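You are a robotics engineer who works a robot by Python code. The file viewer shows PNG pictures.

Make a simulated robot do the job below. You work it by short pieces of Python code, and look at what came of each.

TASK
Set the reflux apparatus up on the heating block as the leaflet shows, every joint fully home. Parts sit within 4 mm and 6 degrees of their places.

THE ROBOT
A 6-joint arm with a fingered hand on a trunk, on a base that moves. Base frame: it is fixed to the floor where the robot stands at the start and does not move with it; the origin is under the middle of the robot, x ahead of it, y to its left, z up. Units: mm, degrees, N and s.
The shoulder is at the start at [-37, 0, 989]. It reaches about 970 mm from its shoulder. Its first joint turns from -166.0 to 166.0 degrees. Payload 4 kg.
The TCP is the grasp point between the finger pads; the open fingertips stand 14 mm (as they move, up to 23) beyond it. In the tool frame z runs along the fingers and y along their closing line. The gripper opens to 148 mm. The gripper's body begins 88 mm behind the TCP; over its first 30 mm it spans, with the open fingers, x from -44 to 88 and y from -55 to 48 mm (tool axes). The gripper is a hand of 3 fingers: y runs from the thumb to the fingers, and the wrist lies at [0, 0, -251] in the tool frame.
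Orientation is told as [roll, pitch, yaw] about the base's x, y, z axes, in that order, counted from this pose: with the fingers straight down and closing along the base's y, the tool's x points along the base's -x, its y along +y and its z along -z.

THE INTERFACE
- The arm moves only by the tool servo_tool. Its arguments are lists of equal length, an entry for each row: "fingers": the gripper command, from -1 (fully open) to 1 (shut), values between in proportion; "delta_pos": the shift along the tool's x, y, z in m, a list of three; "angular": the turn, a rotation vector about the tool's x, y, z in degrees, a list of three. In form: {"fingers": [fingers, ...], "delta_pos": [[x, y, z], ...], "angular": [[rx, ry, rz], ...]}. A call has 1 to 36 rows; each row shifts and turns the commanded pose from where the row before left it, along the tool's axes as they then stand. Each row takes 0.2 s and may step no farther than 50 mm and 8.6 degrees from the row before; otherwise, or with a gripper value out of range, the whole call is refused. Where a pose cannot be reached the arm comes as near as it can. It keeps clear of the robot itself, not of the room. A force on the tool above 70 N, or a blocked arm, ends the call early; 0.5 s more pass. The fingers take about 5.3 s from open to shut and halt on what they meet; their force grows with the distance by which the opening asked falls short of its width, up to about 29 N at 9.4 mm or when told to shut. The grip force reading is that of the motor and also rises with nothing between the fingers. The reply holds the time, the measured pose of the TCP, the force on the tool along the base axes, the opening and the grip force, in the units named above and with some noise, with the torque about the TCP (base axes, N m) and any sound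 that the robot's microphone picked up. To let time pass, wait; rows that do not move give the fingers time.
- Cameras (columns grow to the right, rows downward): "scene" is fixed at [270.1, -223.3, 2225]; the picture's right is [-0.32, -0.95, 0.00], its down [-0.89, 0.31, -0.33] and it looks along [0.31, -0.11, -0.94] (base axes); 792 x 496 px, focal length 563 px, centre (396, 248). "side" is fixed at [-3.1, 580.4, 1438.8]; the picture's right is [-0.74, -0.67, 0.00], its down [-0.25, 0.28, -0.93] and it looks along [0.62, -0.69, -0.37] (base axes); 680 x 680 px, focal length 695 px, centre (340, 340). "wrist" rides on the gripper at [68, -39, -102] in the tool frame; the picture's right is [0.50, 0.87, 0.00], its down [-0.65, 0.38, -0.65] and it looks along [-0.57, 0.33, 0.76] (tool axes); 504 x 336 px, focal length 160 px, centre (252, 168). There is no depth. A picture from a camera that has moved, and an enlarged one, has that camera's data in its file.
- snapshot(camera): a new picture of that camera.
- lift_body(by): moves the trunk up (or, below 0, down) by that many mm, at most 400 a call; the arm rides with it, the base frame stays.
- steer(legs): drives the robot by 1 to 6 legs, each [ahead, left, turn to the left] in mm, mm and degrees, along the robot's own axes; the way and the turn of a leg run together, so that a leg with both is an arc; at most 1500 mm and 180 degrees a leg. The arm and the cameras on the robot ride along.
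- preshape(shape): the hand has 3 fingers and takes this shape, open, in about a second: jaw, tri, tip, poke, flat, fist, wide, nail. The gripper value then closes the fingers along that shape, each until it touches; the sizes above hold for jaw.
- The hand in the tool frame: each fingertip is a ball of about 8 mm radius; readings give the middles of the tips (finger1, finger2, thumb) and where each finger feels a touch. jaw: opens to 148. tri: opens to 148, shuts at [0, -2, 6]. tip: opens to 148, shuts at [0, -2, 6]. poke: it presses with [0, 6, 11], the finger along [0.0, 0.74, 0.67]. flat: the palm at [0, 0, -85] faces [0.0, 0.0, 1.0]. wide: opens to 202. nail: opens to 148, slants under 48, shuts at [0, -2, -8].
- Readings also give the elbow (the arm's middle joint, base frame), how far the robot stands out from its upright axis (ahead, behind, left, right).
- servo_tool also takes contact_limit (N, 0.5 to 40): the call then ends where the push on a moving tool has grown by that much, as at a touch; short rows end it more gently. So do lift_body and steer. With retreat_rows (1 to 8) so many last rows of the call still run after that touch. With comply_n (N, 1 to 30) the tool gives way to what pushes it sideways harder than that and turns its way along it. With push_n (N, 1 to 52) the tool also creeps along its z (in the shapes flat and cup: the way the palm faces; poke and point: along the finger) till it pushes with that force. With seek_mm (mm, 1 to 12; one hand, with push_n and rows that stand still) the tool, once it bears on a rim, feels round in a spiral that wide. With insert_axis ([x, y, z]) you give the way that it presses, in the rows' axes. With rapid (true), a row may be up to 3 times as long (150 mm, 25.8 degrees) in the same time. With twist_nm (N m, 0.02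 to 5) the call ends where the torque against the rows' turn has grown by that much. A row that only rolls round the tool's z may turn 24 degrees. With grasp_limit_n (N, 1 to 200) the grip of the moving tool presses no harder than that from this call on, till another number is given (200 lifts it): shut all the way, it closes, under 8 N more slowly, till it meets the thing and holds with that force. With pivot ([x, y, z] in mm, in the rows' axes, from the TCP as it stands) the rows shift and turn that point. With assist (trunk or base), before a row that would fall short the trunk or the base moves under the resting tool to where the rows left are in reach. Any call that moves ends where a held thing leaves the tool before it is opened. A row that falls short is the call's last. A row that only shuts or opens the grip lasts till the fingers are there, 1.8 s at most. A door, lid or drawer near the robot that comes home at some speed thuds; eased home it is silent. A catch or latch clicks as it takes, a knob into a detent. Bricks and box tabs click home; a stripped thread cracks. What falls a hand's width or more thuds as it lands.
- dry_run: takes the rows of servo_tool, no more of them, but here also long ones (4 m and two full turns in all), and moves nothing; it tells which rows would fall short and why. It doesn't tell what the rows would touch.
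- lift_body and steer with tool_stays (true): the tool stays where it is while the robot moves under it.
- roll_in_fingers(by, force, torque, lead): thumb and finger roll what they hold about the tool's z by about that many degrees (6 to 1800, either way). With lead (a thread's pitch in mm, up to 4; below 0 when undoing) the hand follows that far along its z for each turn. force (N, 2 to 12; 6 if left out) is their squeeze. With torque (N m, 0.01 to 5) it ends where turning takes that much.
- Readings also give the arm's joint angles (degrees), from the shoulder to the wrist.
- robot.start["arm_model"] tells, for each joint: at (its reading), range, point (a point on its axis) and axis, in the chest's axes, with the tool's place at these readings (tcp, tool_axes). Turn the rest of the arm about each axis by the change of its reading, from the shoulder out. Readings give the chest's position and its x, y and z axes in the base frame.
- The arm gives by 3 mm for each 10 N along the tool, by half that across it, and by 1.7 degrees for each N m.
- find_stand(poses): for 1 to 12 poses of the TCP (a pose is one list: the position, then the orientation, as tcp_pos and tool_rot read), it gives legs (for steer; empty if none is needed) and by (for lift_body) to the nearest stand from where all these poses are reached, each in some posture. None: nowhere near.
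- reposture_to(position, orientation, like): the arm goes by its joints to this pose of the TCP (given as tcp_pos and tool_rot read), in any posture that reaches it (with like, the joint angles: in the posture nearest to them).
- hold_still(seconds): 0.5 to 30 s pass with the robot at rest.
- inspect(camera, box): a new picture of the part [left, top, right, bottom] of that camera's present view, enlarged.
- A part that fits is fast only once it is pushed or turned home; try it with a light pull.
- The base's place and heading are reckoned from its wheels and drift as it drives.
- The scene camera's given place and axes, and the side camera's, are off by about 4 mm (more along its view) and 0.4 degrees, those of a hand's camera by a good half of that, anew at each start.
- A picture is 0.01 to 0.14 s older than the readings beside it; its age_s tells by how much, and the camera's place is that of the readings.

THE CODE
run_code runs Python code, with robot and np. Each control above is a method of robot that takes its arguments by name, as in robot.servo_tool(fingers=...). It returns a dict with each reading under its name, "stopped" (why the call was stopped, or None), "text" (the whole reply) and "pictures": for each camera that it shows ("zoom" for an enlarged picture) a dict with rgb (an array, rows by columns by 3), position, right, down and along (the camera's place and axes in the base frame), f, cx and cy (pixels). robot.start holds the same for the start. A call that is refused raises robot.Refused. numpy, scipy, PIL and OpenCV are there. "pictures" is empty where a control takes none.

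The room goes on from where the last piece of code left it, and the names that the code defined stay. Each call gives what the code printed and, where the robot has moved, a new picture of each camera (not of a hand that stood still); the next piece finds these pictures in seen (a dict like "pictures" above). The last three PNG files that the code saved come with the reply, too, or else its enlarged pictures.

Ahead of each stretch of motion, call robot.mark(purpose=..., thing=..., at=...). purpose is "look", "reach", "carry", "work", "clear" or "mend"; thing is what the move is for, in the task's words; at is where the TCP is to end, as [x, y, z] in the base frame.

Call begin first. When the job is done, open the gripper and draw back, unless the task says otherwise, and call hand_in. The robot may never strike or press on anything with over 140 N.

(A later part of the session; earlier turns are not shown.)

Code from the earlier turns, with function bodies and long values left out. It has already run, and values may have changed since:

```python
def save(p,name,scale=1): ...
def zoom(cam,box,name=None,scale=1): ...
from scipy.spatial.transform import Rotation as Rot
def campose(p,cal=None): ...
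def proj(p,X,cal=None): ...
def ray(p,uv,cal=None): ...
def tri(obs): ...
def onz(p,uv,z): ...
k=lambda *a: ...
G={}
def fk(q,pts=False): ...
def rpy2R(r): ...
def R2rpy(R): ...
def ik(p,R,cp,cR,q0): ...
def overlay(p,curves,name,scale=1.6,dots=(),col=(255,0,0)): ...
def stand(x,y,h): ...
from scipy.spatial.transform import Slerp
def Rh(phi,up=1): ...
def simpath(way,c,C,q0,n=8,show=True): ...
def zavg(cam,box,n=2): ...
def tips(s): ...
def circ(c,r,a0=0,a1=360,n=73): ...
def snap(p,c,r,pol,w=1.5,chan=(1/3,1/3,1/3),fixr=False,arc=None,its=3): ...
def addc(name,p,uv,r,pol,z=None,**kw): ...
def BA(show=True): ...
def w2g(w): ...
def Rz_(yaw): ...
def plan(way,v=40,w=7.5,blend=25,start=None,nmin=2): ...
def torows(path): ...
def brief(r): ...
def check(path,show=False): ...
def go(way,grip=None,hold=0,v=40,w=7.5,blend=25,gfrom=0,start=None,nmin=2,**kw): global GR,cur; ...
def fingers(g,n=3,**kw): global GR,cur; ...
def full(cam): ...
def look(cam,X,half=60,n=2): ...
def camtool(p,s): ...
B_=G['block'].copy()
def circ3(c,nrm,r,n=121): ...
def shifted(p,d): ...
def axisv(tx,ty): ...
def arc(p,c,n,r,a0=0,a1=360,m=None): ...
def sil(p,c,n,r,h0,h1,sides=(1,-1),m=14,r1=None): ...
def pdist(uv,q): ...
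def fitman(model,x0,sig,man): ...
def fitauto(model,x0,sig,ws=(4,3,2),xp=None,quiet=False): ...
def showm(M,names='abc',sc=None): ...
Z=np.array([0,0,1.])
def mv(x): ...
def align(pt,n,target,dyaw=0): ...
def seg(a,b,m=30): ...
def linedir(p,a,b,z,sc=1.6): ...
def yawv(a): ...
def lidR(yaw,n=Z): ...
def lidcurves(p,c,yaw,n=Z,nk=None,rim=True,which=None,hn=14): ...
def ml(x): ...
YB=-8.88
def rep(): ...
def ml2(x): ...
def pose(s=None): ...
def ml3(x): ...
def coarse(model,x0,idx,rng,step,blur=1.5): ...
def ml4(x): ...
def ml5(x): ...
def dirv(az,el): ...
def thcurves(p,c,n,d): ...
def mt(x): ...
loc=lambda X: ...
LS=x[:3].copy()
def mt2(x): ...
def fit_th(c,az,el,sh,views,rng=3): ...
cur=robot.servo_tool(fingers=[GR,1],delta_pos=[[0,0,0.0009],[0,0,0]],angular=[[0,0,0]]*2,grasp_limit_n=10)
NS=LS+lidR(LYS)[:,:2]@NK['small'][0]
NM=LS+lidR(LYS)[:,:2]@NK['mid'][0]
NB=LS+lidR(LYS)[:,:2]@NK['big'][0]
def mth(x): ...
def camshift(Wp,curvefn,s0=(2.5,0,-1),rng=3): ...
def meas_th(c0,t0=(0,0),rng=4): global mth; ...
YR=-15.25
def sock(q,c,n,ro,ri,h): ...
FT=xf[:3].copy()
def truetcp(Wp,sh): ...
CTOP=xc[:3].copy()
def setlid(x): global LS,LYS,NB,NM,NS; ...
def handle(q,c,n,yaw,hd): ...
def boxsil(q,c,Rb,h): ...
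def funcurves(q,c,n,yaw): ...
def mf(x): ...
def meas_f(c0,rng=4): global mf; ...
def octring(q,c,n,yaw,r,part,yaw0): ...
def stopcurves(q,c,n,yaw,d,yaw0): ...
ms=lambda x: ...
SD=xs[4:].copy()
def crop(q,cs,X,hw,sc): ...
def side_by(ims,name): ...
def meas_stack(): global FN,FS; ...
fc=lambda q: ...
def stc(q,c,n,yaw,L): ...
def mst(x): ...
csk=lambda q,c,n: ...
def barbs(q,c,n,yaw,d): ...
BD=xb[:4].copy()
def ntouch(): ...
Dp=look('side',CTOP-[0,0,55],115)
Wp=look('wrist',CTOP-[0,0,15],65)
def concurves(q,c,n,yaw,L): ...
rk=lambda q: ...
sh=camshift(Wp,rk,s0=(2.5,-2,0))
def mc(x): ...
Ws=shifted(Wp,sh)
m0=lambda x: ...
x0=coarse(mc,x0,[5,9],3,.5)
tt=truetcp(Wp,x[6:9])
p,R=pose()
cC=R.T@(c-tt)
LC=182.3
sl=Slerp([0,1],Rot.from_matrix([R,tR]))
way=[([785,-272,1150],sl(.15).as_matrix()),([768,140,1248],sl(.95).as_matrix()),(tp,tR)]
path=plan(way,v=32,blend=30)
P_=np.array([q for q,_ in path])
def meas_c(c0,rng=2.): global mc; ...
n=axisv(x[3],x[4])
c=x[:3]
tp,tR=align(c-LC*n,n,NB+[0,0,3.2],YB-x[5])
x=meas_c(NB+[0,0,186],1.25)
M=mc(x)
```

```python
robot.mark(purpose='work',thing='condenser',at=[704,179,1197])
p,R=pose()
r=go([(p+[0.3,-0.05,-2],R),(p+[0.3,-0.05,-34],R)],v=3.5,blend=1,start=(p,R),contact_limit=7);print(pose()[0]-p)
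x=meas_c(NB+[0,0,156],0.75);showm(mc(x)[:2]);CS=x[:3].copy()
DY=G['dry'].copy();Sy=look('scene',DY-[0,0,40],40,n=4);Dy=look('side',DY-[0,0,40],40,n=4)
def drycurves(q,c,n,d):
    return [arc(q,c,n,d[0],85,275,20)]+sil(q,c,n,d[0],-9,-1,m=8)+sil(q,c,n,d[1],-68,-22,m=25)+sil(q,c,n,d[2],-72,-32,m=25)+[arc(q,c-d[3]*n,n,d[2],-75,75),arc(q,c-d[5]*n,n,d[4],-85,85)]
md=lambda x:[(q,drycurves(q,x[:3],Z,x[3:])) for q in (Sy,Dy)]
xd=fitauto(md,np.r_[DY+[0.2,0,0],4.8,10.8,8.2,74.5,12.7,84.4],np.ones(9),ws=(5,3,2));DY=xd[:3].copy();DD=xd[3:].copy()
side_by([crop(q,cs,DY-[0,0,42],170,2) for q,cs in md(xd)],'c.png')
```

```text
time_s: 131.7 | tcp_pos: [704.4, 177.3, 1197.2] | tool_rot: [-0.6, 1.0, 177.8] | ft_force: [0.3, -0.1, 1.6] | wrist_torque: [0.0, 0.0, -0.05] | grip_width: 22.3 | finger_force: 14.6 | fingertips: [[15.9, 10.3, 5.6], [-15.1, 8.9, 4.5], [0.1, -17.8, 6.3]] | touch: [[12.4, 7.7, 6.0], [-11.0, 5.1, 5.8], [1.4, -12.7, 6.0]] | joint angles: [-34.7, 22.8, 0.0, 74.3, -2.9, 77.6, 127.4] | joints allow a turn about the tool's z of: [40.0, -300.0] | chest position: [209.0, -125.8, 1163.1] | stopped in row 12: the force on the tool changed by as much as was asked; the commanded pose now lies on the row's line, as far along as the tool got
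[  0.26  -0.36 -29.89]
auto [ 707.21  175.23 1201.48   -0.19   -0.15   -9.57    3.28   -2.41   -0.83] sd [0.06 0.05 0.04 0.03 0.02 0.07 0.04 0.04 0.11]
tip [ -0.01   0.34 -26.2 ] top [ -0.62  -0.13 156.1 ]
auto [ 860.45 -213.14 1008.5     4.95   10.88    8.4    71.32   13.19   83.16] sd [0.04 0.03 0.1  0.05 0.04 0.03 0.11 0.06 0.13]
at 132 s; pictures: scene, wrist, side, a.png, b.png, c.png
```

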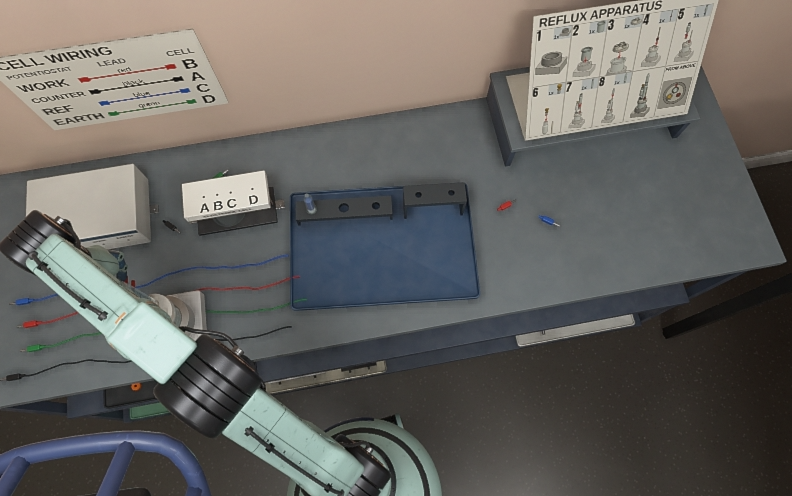

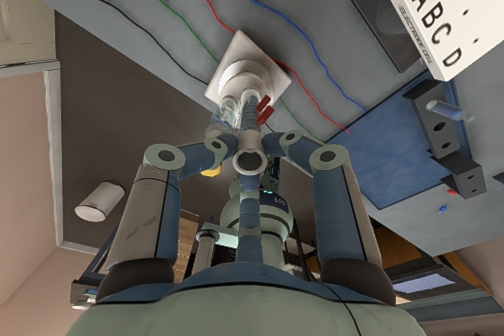

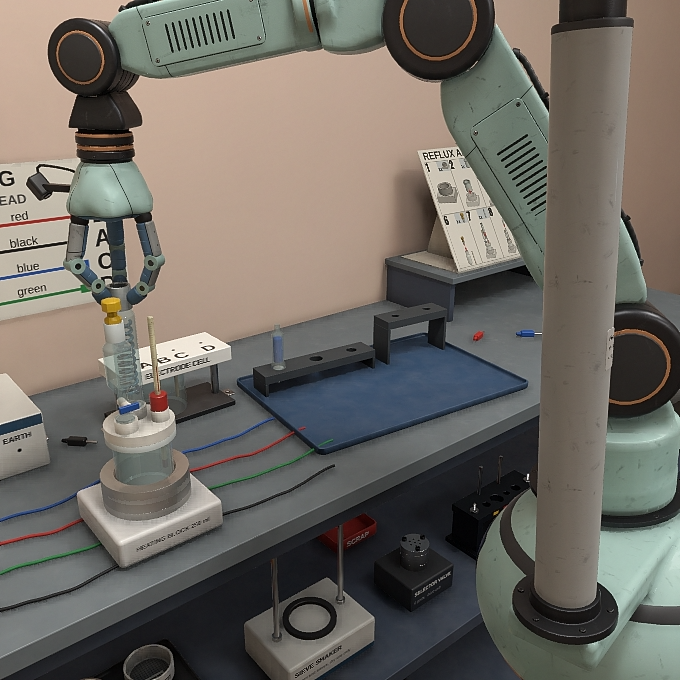

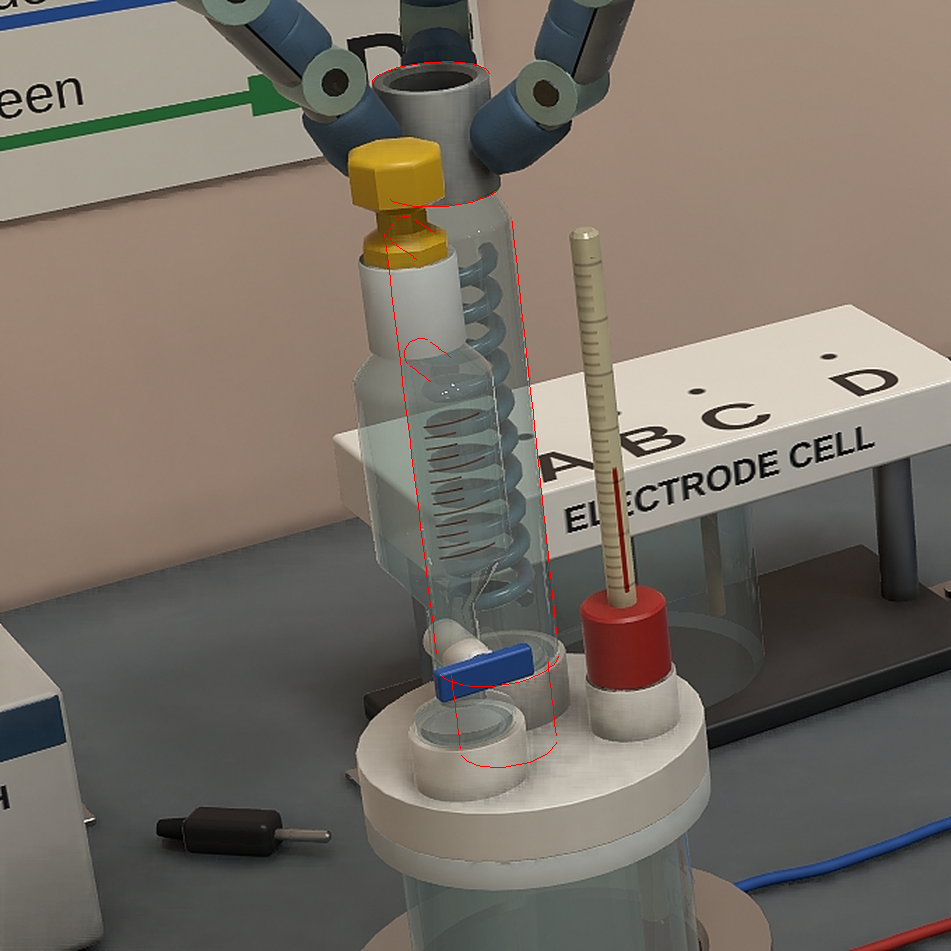

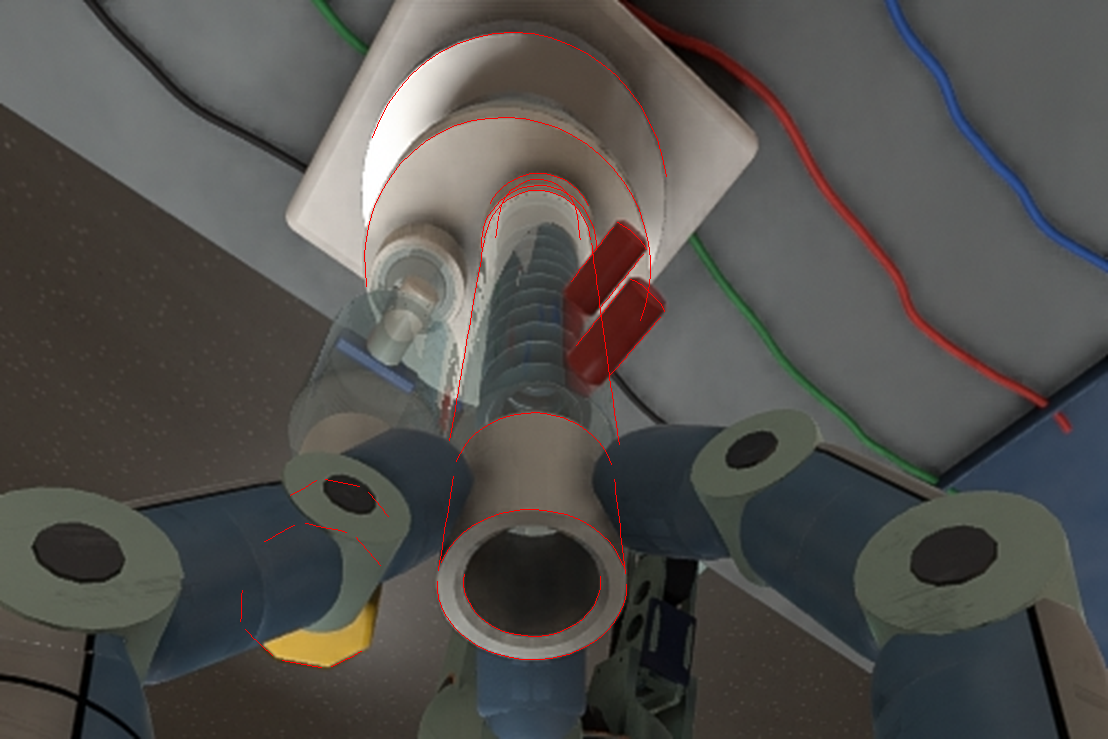

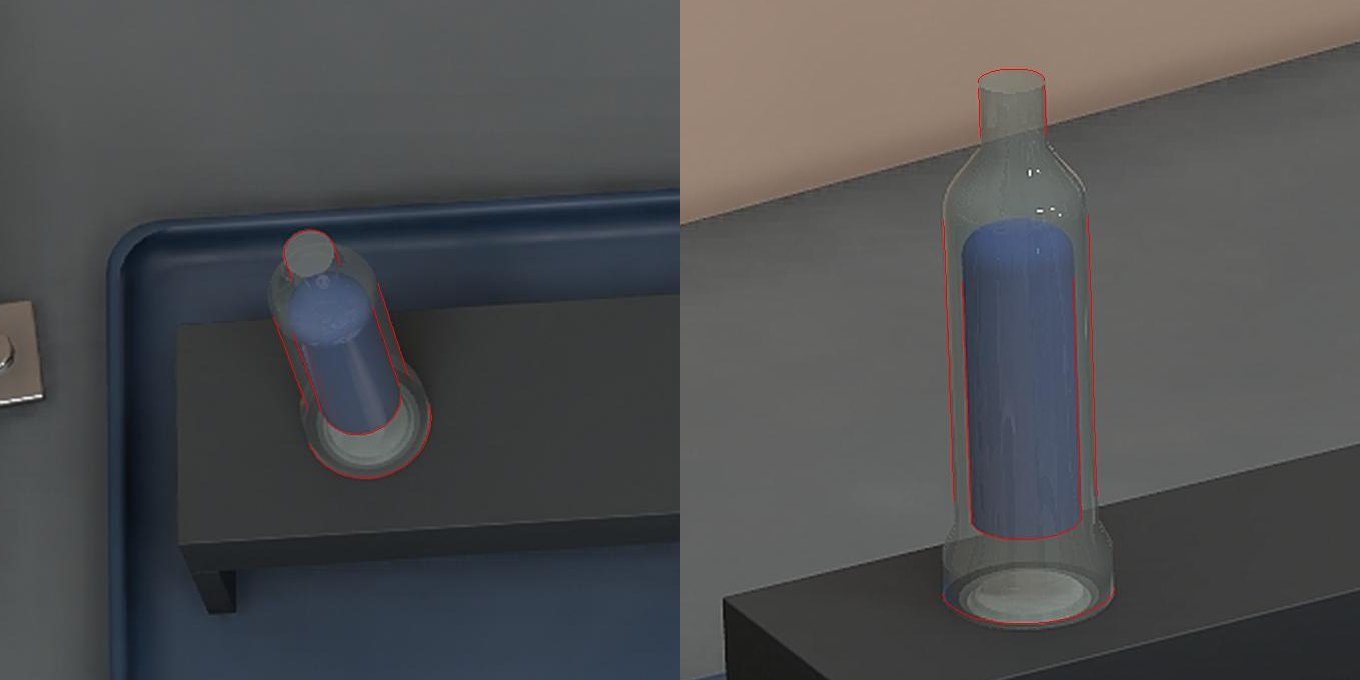

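```python
DD[5]=84.3;DD[4]=13.0
robot.mark(purpose='clear',thing='condenser',at=[704,178,1245])
fingers(w2g(40),n=1)
p,R=pose();Rd=Rz_(-150);BIAS=np.array([2.6,-1.8,0.0])
robot.mark(purpose='reach',thing='drying tube',at=(DY-[0,0,28]).round().tolist())
r=go([(p+[0,0,48],R),([790,-40,1200],Rz_(-165)),(DY+[-4,8,75],Rd),(DY+[0,0,20]-BIAS,Rd)],v=38,blend=22,hold=1);rep()
Wp=look('wrist',DY-[0,0,35],45);Dp=look('side',DY-[0,0,40],40)
sh=camshift(Wp,lambda q:drycurves(q,DY,Z,DD)+[arc(q,DY,Z,4.95,-80,80)],s0=(3.5,-2,0));tt=truetcp(Wp,sh);print(sh,DY-tt);Ws=shifted(Wp,sh)
xx=fitauto(lambda x:[(Dp,drycurves(Dp,x,Z,DD))],DY,np.array([1,1,.01]),ws=(6,3))
overlay(Ws,drycurves(Ws,DY,Z,DD),'a.png',2)
meas_stack()
Sq=look('scene',CS-[0,0,50],80);Dq=look('side',CS-[0,0,70],100)
mq=lambda x:[(q,csk(q,x[:3],axisv(x[3],x[4]))+sil(q,x[:3],axisv(x[3],x[4]),15,-150,-38,m=30)+(barbs(q,x[:3],axisv(x[3],x[4]),x[5],BD) if q is Sq else [])) for q in (Sq,Dq)]
x=fitauto(mq,np.r_[CS,0,0,YB],np.r_[2,2,1,1,1,3],ws=(5,3,2));CS=x[:3].copy();CN=axisv(x[3],x[4]);print(CS-NB);overlay(*mq(x)[0],'b.png',1.4)
```

```text
time_s: 132.7 | tcp_pos: [704.0, 177.8, 1195.8] | tool_rot: [-0.7, 1.0, 177.8] | ft_force: [-0.1, 0.2, -0.6] | mean force: [0.24, 0.02, 0.85] | wrist_torque: [-0.03, 0.01, 0.0] | grip_width: 40.7 | finger_force: 0.0 | fingertips: [[24.1, 15.0, 5.3], [-23.7, 13.3, 6.0], [0.1, -28.7, 6.2]] | joint angles: [-34.7, 22.8, 0.0, 74.4, -2.9, 77.5, 127.4] | joints allow a turn about the tool's z of: [40.0, -300.0] | chest position: [209.1, -125.7, 1163.1]
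time_s: 136.6 | tcp_pos: [857.1, -209.0, 1028.3] | tool_rot: [0.1, -0.2, -149.9] | ft_force: [-0.8, -0.3, 0.4] | wrist_torque: [0.0, 0.02, -0.01] | grip_width: 40.6 | finger_force: 0.0 | fingertips: [[24.1, 15.0, 5.3], [-23.7, 13.3, 6.0], [0.1, -28.7, 6.2]] | joint angles: [7.9, 41.1, 0.0, 69.6, 0.5, 64.5, 51.9] | joints allow a turn about the tool's z of: [120.0, -220.0] | chest position: [209.0, -125.7, 1163.1]
tcp [ 857.1 -209.  1028.3] via cam [ 857.44 -211.03 1029.4 ] fk [ 856.48 -210.59 1027.71]
[ 2.74 -2.16 -1.73] [  1.3   -0.55 -19.17]
auto [ 860.48 -213.17 1008.5 ] sd [0.09 0.08 0.01]
auto [ 691.96  177.77 1045.19   -8.24] sd [0.05 0.03 0.05 0.12]
auto [ 681.5   201.41 1169.37   -0.27    0.12   -8.58] sd [0.04 0.03 0.04 0.03 0.04 0.25]
funnel top [ -0.19   0.38 124.18] foot [0.39 0.12 0.18]
auto [ 707.85  175.91 1201.64    0.09    0.2    -9.32] sd [0.03 0.03 0.04 0.04 0.03 0.09]
[  0.06   0.43 156.46]
at 137 s; pictures: scene, wrist, side, a.png, b.png
```

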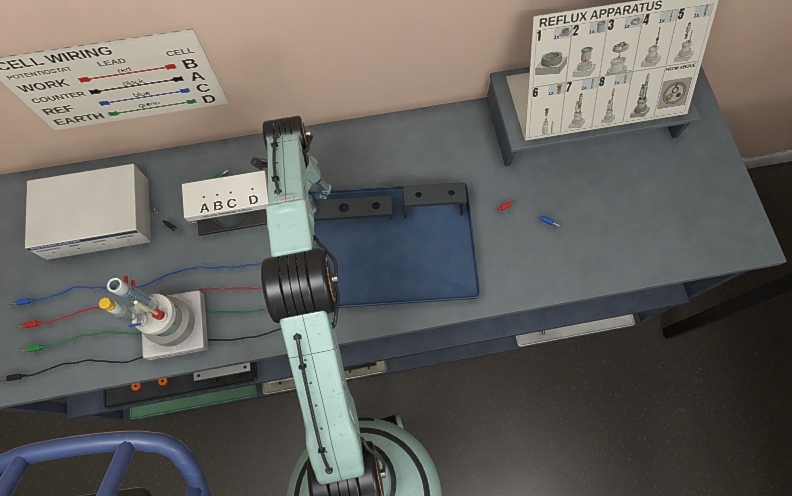

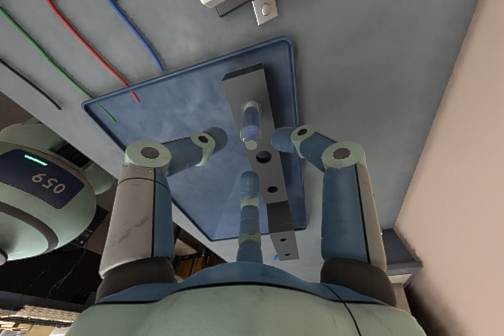

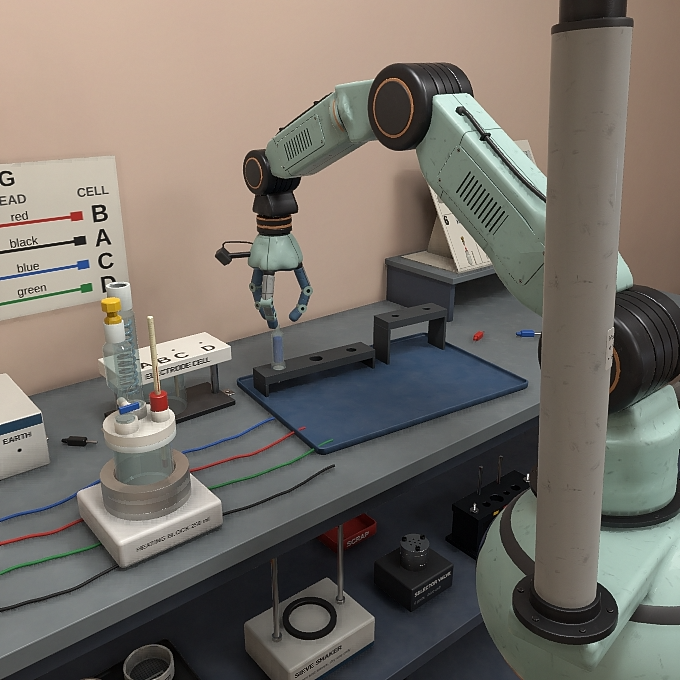

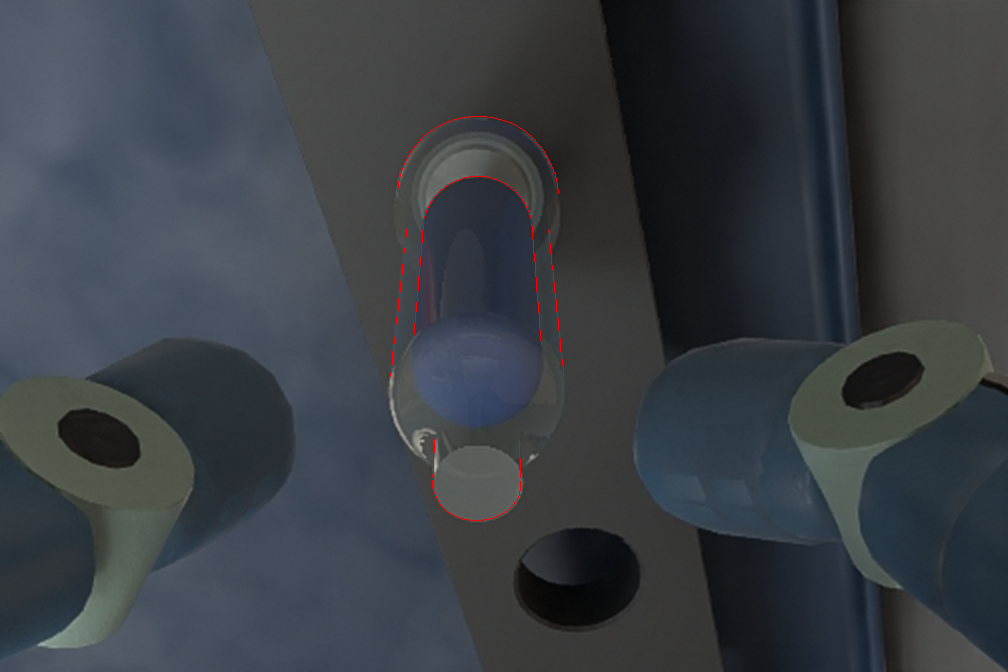

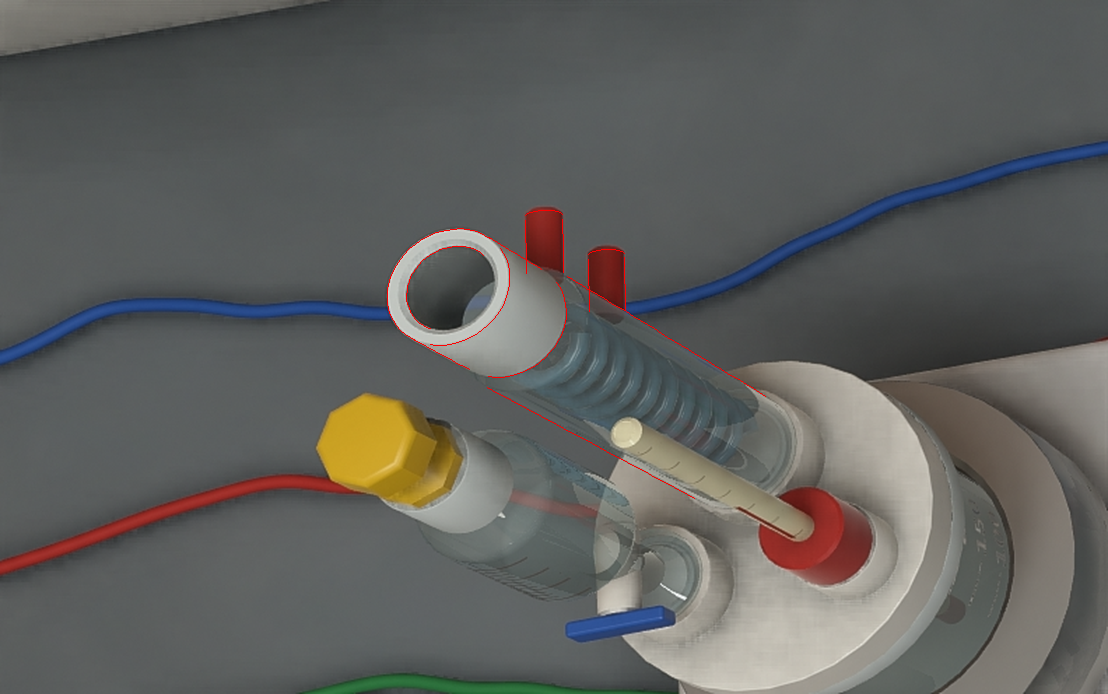

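```python
p,R=pose()
r=go([(p+[1.0,-0.9,-47],Rd)],v=15,start=(p,R),grip=w2g(32))
Wp=look('wrist',DY-[0,0,35],45);Dp=look('side',DY-[0,0,40],40)
xx=fitauto(lambda x:[(Dp,drycurves(Dp,x,Z,DD))],DY,np.array([1,1,.01]),ws=(6,3))
sh=camshift(Wp,lambda q:drycurves(q,DY,Z,DD)+[arc(q,DY,Z,4.95,-80,80)],s0=(3,-2,-.5));tt=truetcp(Wp,sh);print(sh,DY-tt);Ws=shifted(Wp,sh)
overlay(Ws,drycurves(Ws,DY,Z,DD),'c.png',1.4)
u,v=proj(Ws,DY-[0,0,35])[0].astype(int);col=Ws['rgb'][v-2:v+3,u-2:u+3].mean((0,1));print(col)
assert np.hypot(*(DY-tt)[:2])<1.5 and col[2]>col[0]*1.2
r=fingers(1,n=1,grasp_limit_n=13)
assert ntouch()==3 and 13<cur['grip_width']<23 and cur['finger_force']>6
robot.mark(purpose='carry',thing='drying tube',at=(CS+[0,0,56]).round().tolist())
p,R=pose();r=go([(p+[0,0,34],R)],v=6,start=(p,R),contact_limit=6)
Dp=look('side',DY-[0,0,25],70);Wp=look('wrist',DY-[0,0,10],55)
def dcs(q,c,n,L): return drycurves(q,c,n,DD)+sil(q,c,n,9.5,-L+1,-88)+[arc(q,c-L*n,n,9.5,-80,80)]
rk=lambda q:[arc(q,DY-84.3*Z,Z,10.3,-100,100),seg(G['rackFL'],G['rackBL']),seg(G['rackFL'],G['rackFL']-50*yawv(YR+90)),seg(G['rackBL'],G['rackBL']-50*yawv(YR+90))]
sh=camshift(Wp,rk,s0=(3,-2,-.5))
def mdy(x):
    n=axisv(x[3],x[4]);Ws=shifted(Wp,x[5:8]);return [(Dp,dcs(Dp,x[:3],n,x[8])),(Ws,dcs(Ws,x[:3],n,x[8])+rk(Ws))]
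def mpiv(y):
    n=axisv(y[3],y[4]);return mdy(np.r_[y[:3]+34*n,y[3:]])
y=np.r_[truetcp(Wp,sh)+[.8,.5,-6],0,0,sh,107]
y=coarse(mpiv,y,[3,4],3,.5);y=coarse(mpiv,y,[0,1,8],[1.5,1.5,3],.5)
x=fitauto(mdy,np.r_[y[:3]+34*axisv(y[3],y[4]),y[3:]],np.r_[2,2,2,2,2,1,1,.5,2],ws=(5,4,3,2));showm(mdy(x))
```

```text
time_s: 138.1 | tcp_pos: [858.4, -210.6, 981.0] | tool_rot: [-0.2, 0.1, -150.0] | ft_force: [0.1, 0.7, -0.6] | wrist_torque: [0.01, -0.02, 0.02] | grip_width: 32.8 | finger_force: 0.1 | fingertips: [[20.6, 12.3, 5.9], [-20.0, 12.4, 5.3], [0.1, -23.6, 5.8]] | joint angles: [8.1, 44.3, 0.0, 71.7, 1.1, 59.1, 51.4] | joints allow a turn about the tool's z of: [120.0, -220.0] | chest position: [209.2, -125.8, 1163.1]
auto [ 860.47 -213.18 1008.5 ] sd [0.09 0.08 0.01]
[ 1.98 -1.45 -0.22] [ 0.88  0.05 28.07]
[46.44 53.06 70.06]
time_s: 139.6 | tcp_pos: [858.3, -210.3, 981.3] | tool_rot: [-0.2, 0.1, -150.0] | ft_force: [0.2, 0.4, -0.8] | mean force: [0.26, -0.05, 0.17] | wrist_torque: [0.03, -0.01, 0.01] | grip_width: 16.8 | finger_force: 8.6 | fingertips: [[14.5, 9.2, 5.8], [-13.9, 8.4, 5.1], [0.4, -16.5, 6.0]] | touch: [[9.0, 4.9, 6.2], [-10.2, 5.7, 4.4], [-0.4, -11.9, 5.3]] | joint angles: [8.1, 44.3, 0.0, 71.7, 1.1, 59.1, 51.4] | joints allow a turn about the tool's z of: [120.0, -220.0] | chest position: [209.1, -125.7, 1163.1]
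time_s: 141.7 | tcp_pos: [857.3, -210.8, 1015.1] | tool_rot: [-0.2, 0.1, -150.0] | ft_force: [-0.7, -0.1, -0.3] | wrist_torque: [-0.03, 0.02, 0.01] | grip_width: 17.9 | finger_force: 8.8 | fingertips: [[14.4, 8.3, 6.9], [-13.9, 8.4, 5.1], [0.4, -16.5, 6.0]] | touch: [[9.1, 4.9, 5.4], [-10.2, 4.8, 5.2], [0.1, -10.9, 6.0]] | joint angles: [8.1, 42.0, 0.0, 70.0, 1.1, 63.0, 51.4] | joints allow a turn about the tool's z of: [120.0, -220.0] | chest position: [209.1, -125.7, 1163.1]
auto [ 859.91 -214.81 1042.68   -0.16    0.04    3.53   -2.     -1.82  109.06] sd [0.06 0.06 0.04 0.03 0.04 0.06 0.08 0.14 0.05]
at 142 s; pictures: scene, wrist, side, c.png, a.png, b.png
```

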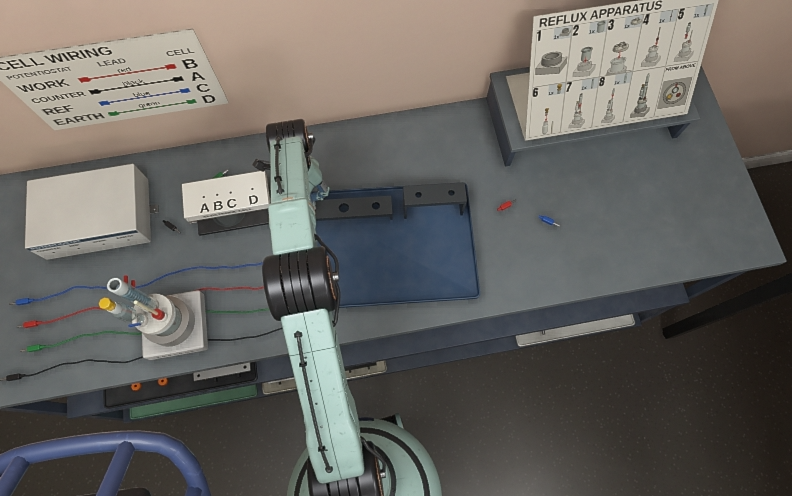

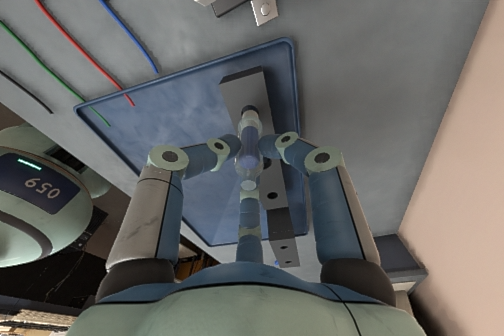

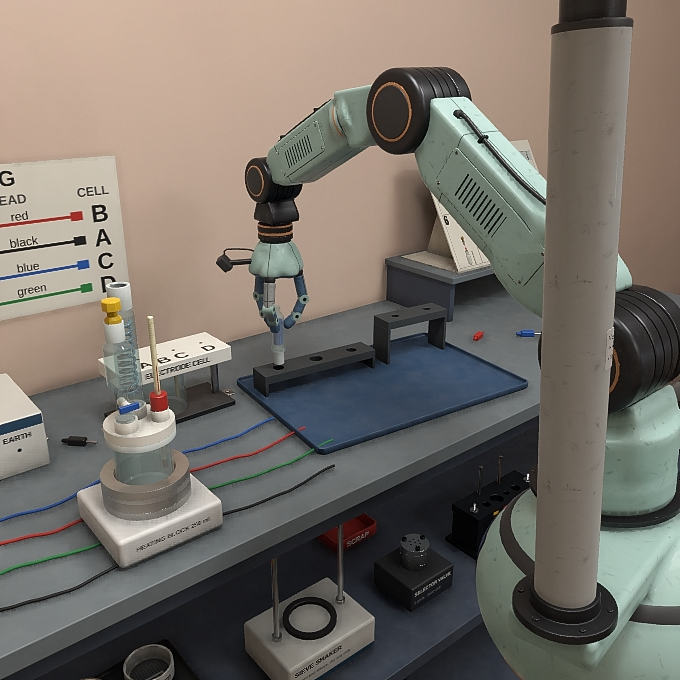

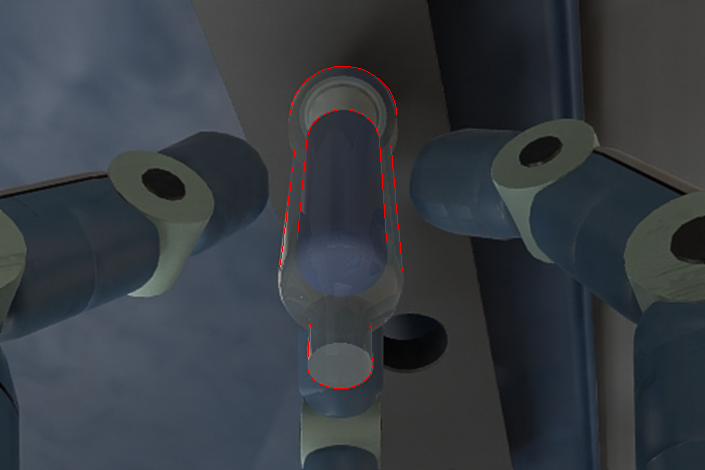

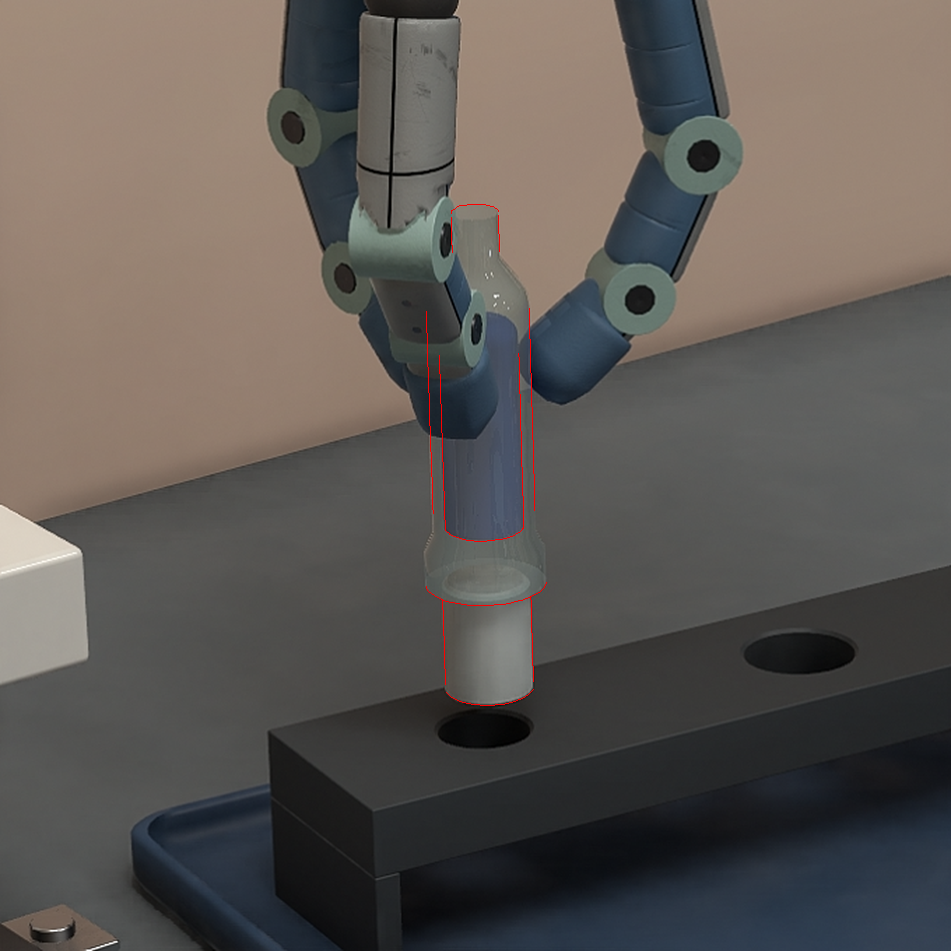

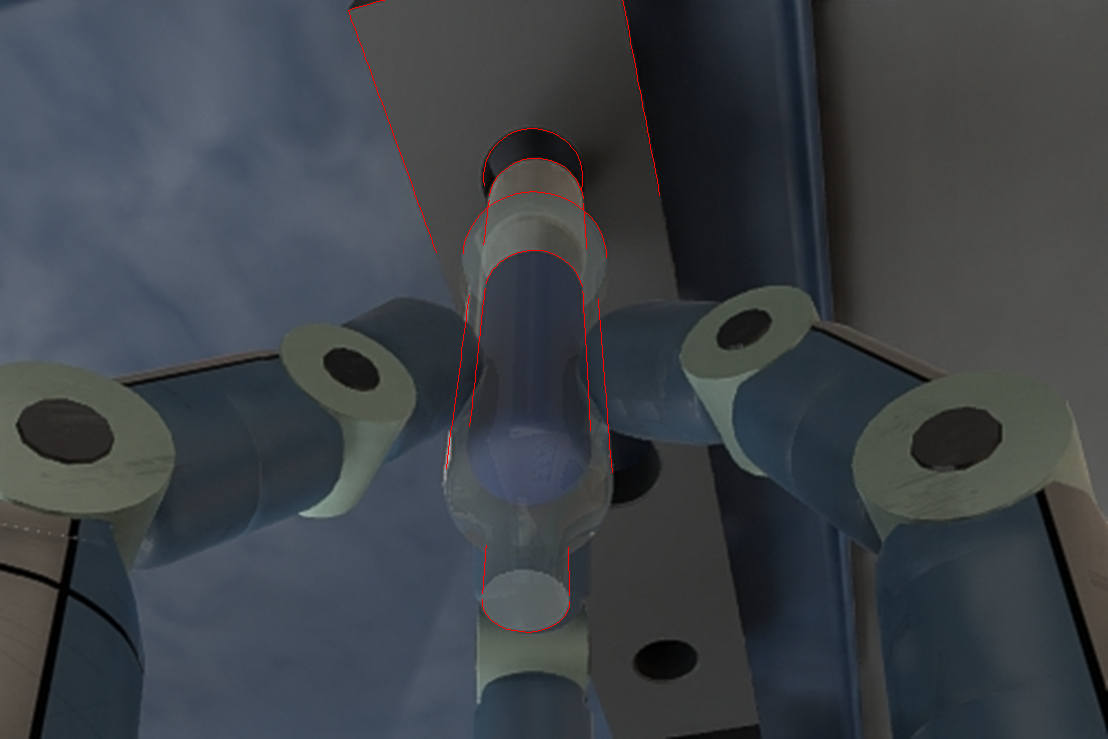

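```python
n=axisv(x[3],x[4]);c=x[:3];tt=truetcp(Wp,x[5:8]);p,R=pose();cD=R.T@(c-34*n-tt);LD=110.3
tp,tR=align(c-LD*n,n,CS+[-0.5,-1.5,8],0)
way=[(p+[-10,8,55],R),([730,95,1308],tR),(tp,tR)]
path=plan(way,v=34,blend=35);dp,an=torows(path);dr=robot.dry_run(fingers=[1]*len(dp),delta_pos=dp,angular=an)['text'];print(dr);assert 'every row is in reach' in dr
r=go(way,v=34,blend=35,hold=1);rep()
def meas_d(c0,rng=2.5):
    global mdy
    Dp=look('side',c0-[0,0,75],80);Wp=look('wrist',c0-[0,0,62],58);Wz=look('wrist',CS+[0,0,5],25)
    lc=lambda q:[arc(q,CS,CN,13.45,-100,100),arc(q,CS-28.1*CN,CN,13.45,-80,80),arc(q,CS-1.2*CN,CN,9.79,-70,70)]+sil(q,CS,CN,13.45,-27,-1)+barbs(q,CS,CN,-9.3,BD)
    sh=camshift(Wp,lc,s0=(3,-1.5,-.5))
    def mdy(x):
        n=axisv(x[3],x[4]);Ws=shifted(Wp,x[5:8]);W2_=shifted(Wz,x[5:8]);return [(Dp,dcs(Dp,x[:3],n,109.06)+csk(Dp,CS,CN)),(Ws,dcs(Ws,x[:3],n,109.06)+lc(Ws)),(W2_,dcs(W2_,x[:3],n,109.06)+lc(W2_))]
    y=np.r_[truetcp(Wp,sh)+rpy2R(cur['tool_rot'])@cD,0,0,sh];y=coarse(mpiv,y,[3,4],rng,.5)
    x=fitauto(mdy,np.r_[y[:3]+34*axisv(y[3],y[4]),y[3:]],np.r_[2,2,2,2,2,1,1,1],ws=(5,4,3,2));n=axisv(x[3],x[4]);print('tip',x[:3]-LD*n-CS,'top',x[:3]-CS);return x
x=meas_d(CS+[0,0,118]);showm(mdy(x)[:2])
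```

```text
every row is in reach
fingertips at the last pose, as now bent (base frame): [[723.0, 178.0, 1287.0], [698.0, 164.0, 1288.0], [699.0, 192.0, 1287.0]]
time_s: 145.8 | tcp_pos: [707.3, 177.2, 1293.4] | tool_rot: [-0.3, 0.0, -150.1] | ft_force: [-0.7, 0.0, -0.7] | wrist_torque: [0.02, 0.04, -0.02] | grip_width: 18.0 | finger_force: 9.5 | fingertips: [[14.4, 8.3, 6.9], [-13.9, 8.4, 5.1], [-0.2, -17.0, 6.5]] | touch: [[8.4, 4.9, 5.5], [-10.9, 4.8, 4.9], [0.2, -12.0, 6.5]] | joint angles: [-34.8, 25.6, 0.0, 53.7, -2.6, 96.7, 94.5] | joints allow a turn about the tool's z of: [70.0, -260.0] | chest position: [209.1, -125.8, 1163.1]
tcp [ 707.3  177.2 1293.4] via cam [ 707.66  176.71 1293.2 ] fk [ 706.96  176.61 1293.7 ]
auto [ 709.05  175.65 1320.46    1.25    0.9     2.56   -1.19   -0.84] sd [0.05 0.04 0.04 0.03 0.03 0.03 0.04 0.11]
tip [-1.21 -1.99  8.56] top [  1.19  -0.26 118.82]
at 146 s; pictures: scene, wrist, side, a.png, b.png
```

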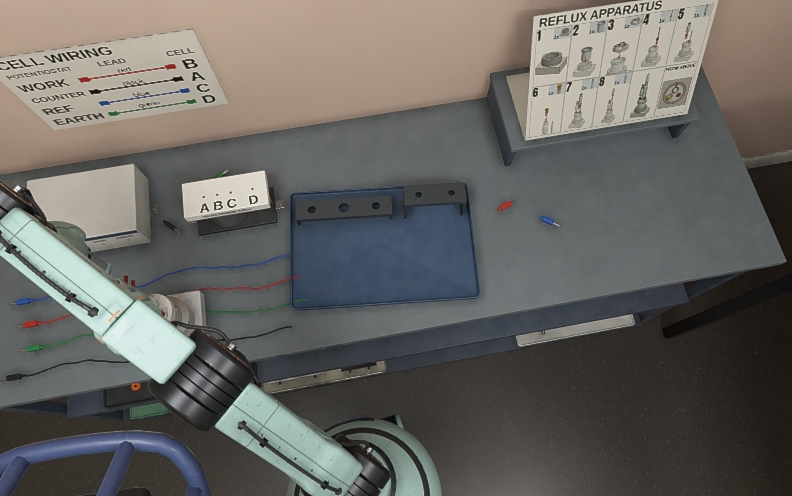

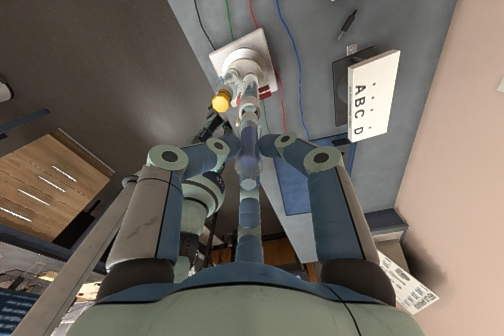

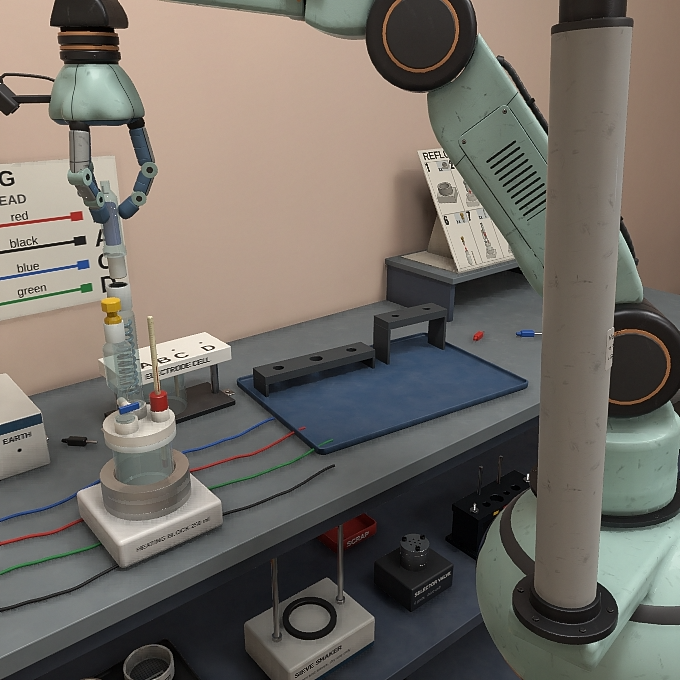

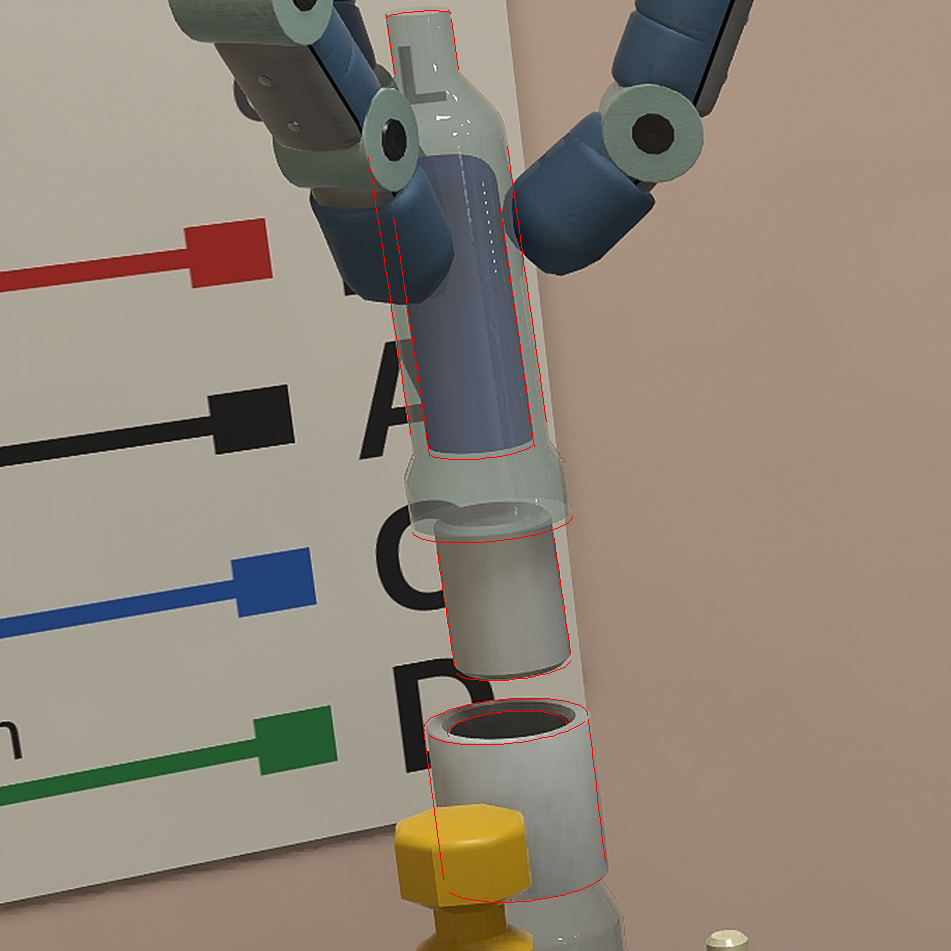

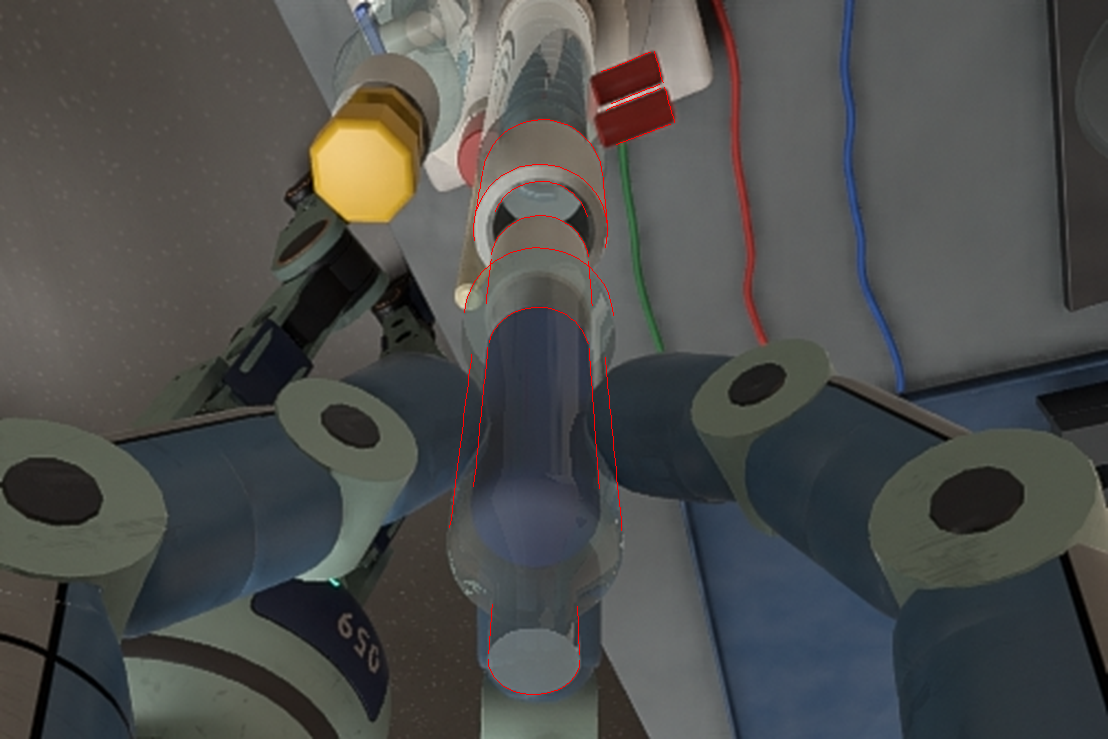

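```python
n=axisv(x[3],x[4]);c=x[:3]
tp,tR=align(c-LD*n,n,CS+[0,0,2.8],0)
r=go([(tp,tR)],v=6,w=3,hold=1)
x=meas_d(CS+[0,0,113],1.5);M=mdy(x);side_by([crop(*M[0],CS+[0,0,8],140,2.5),crop(*M[2],CS+[0,0,5],140,2.5)],'a.png')
n=axisv(x[3],x[4]);e=x[:3]-LD*n-CS
if np.hypot(e[0],e[1])<0.8 and np.hypot(x[3],x[4])<0.7:
    robot.mark(purpose='work',thing='drying tube',at=[706,177,1258])
    tp,tR=align(x[:3]-LD*n,n,CS+[0,0,1],0);p,R=pose()
    r=go([(tp,tR),(tp-[0,0,31],tR)],v=3.5,blend=1,contact_limit=5);print(pose()[0]-p)
    x=meas_d(CS+[0,0,85],1);overlay(*mdy(x)[0],'b.png',1.4)
```

```text
time_s: 146.8 | tcp_pos: [705.8, 178.6, 1287.2] | tool_rot: [-0.6, 1.4, -150.0] | ft_force: [-0.3, -0.4, -1.0] | wrist_torque: [0.0, -0.01, -0.02] | grip_width: 18.0 | finger_force: 9.6 | fingertips: [[14.4, 8.3, 6.9], [-13.9, 8.4, 5.1], [-0.2, -17.0, 6.5]] | touch: [[9.6, 5.2, 5.8], [-9.3, 4.4, 4.4], [0.0, -11.5, 5.6]] | joint angles: [-34.8, 23.8, 0.0, 57.6, -2.3, 93.0, 94.5] | joints allow a turn about the tool's z of: [70.0, -260.0] | chest position: [209.2, -125.6, 1163.1]
auto [ 707.61  176.54 1314.24    0.17    0.05    1.98   -0.55   -0.83] sd [0.05 0.04 0.04 0.03 0.03 0.03 0.03 0.1 ]
tip [-0.57  0.54  2.3 ] top [ -0.24   0.63 112.6 ]
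time_s: 149.7 | tcp_pos: [706.6, 178.7, 1258.4] | tool_rot: [-0.3, 1.8, -150.0] | ft_force: [1.1, 0.1, 3.4] | wrist_torque: [0.02, 0.03, -0.01] | grip_width: 18.1 | finger_force: 13.3 | fingertips: [[14.4, 8.3, 6.9], [-13.9, 8.4, 5.1], [-0.2, -17.0, 6.5]] | touch: [[8.9, 4.7, 6.5], [-9.1, 4.9, 5.0], [-0.1, -12.2, 6.4]] | joint angles: [-34.8, 22.8, 0.0, 64.3, -2.6, 87.0, 94.7] | joints allow a turn about the tool's z of: [70.0, -260.0] | chest position: [208.9, -125.9, 1163.1]
[ -0.1    0.34 -30.2 ]
auto [ 708.17  176.23 1285.62    0.16    0.12    4.03   -1.82    0.97] sd [0.05 0.04 0.02 0.04 0.04 0.03 0.04 0.12]
tip [  0.01   0.09 -26.32] top [ 0.32  0.32 83.98]
at 150 s; pictures: scene, wrist, side, a.png, b.png
```

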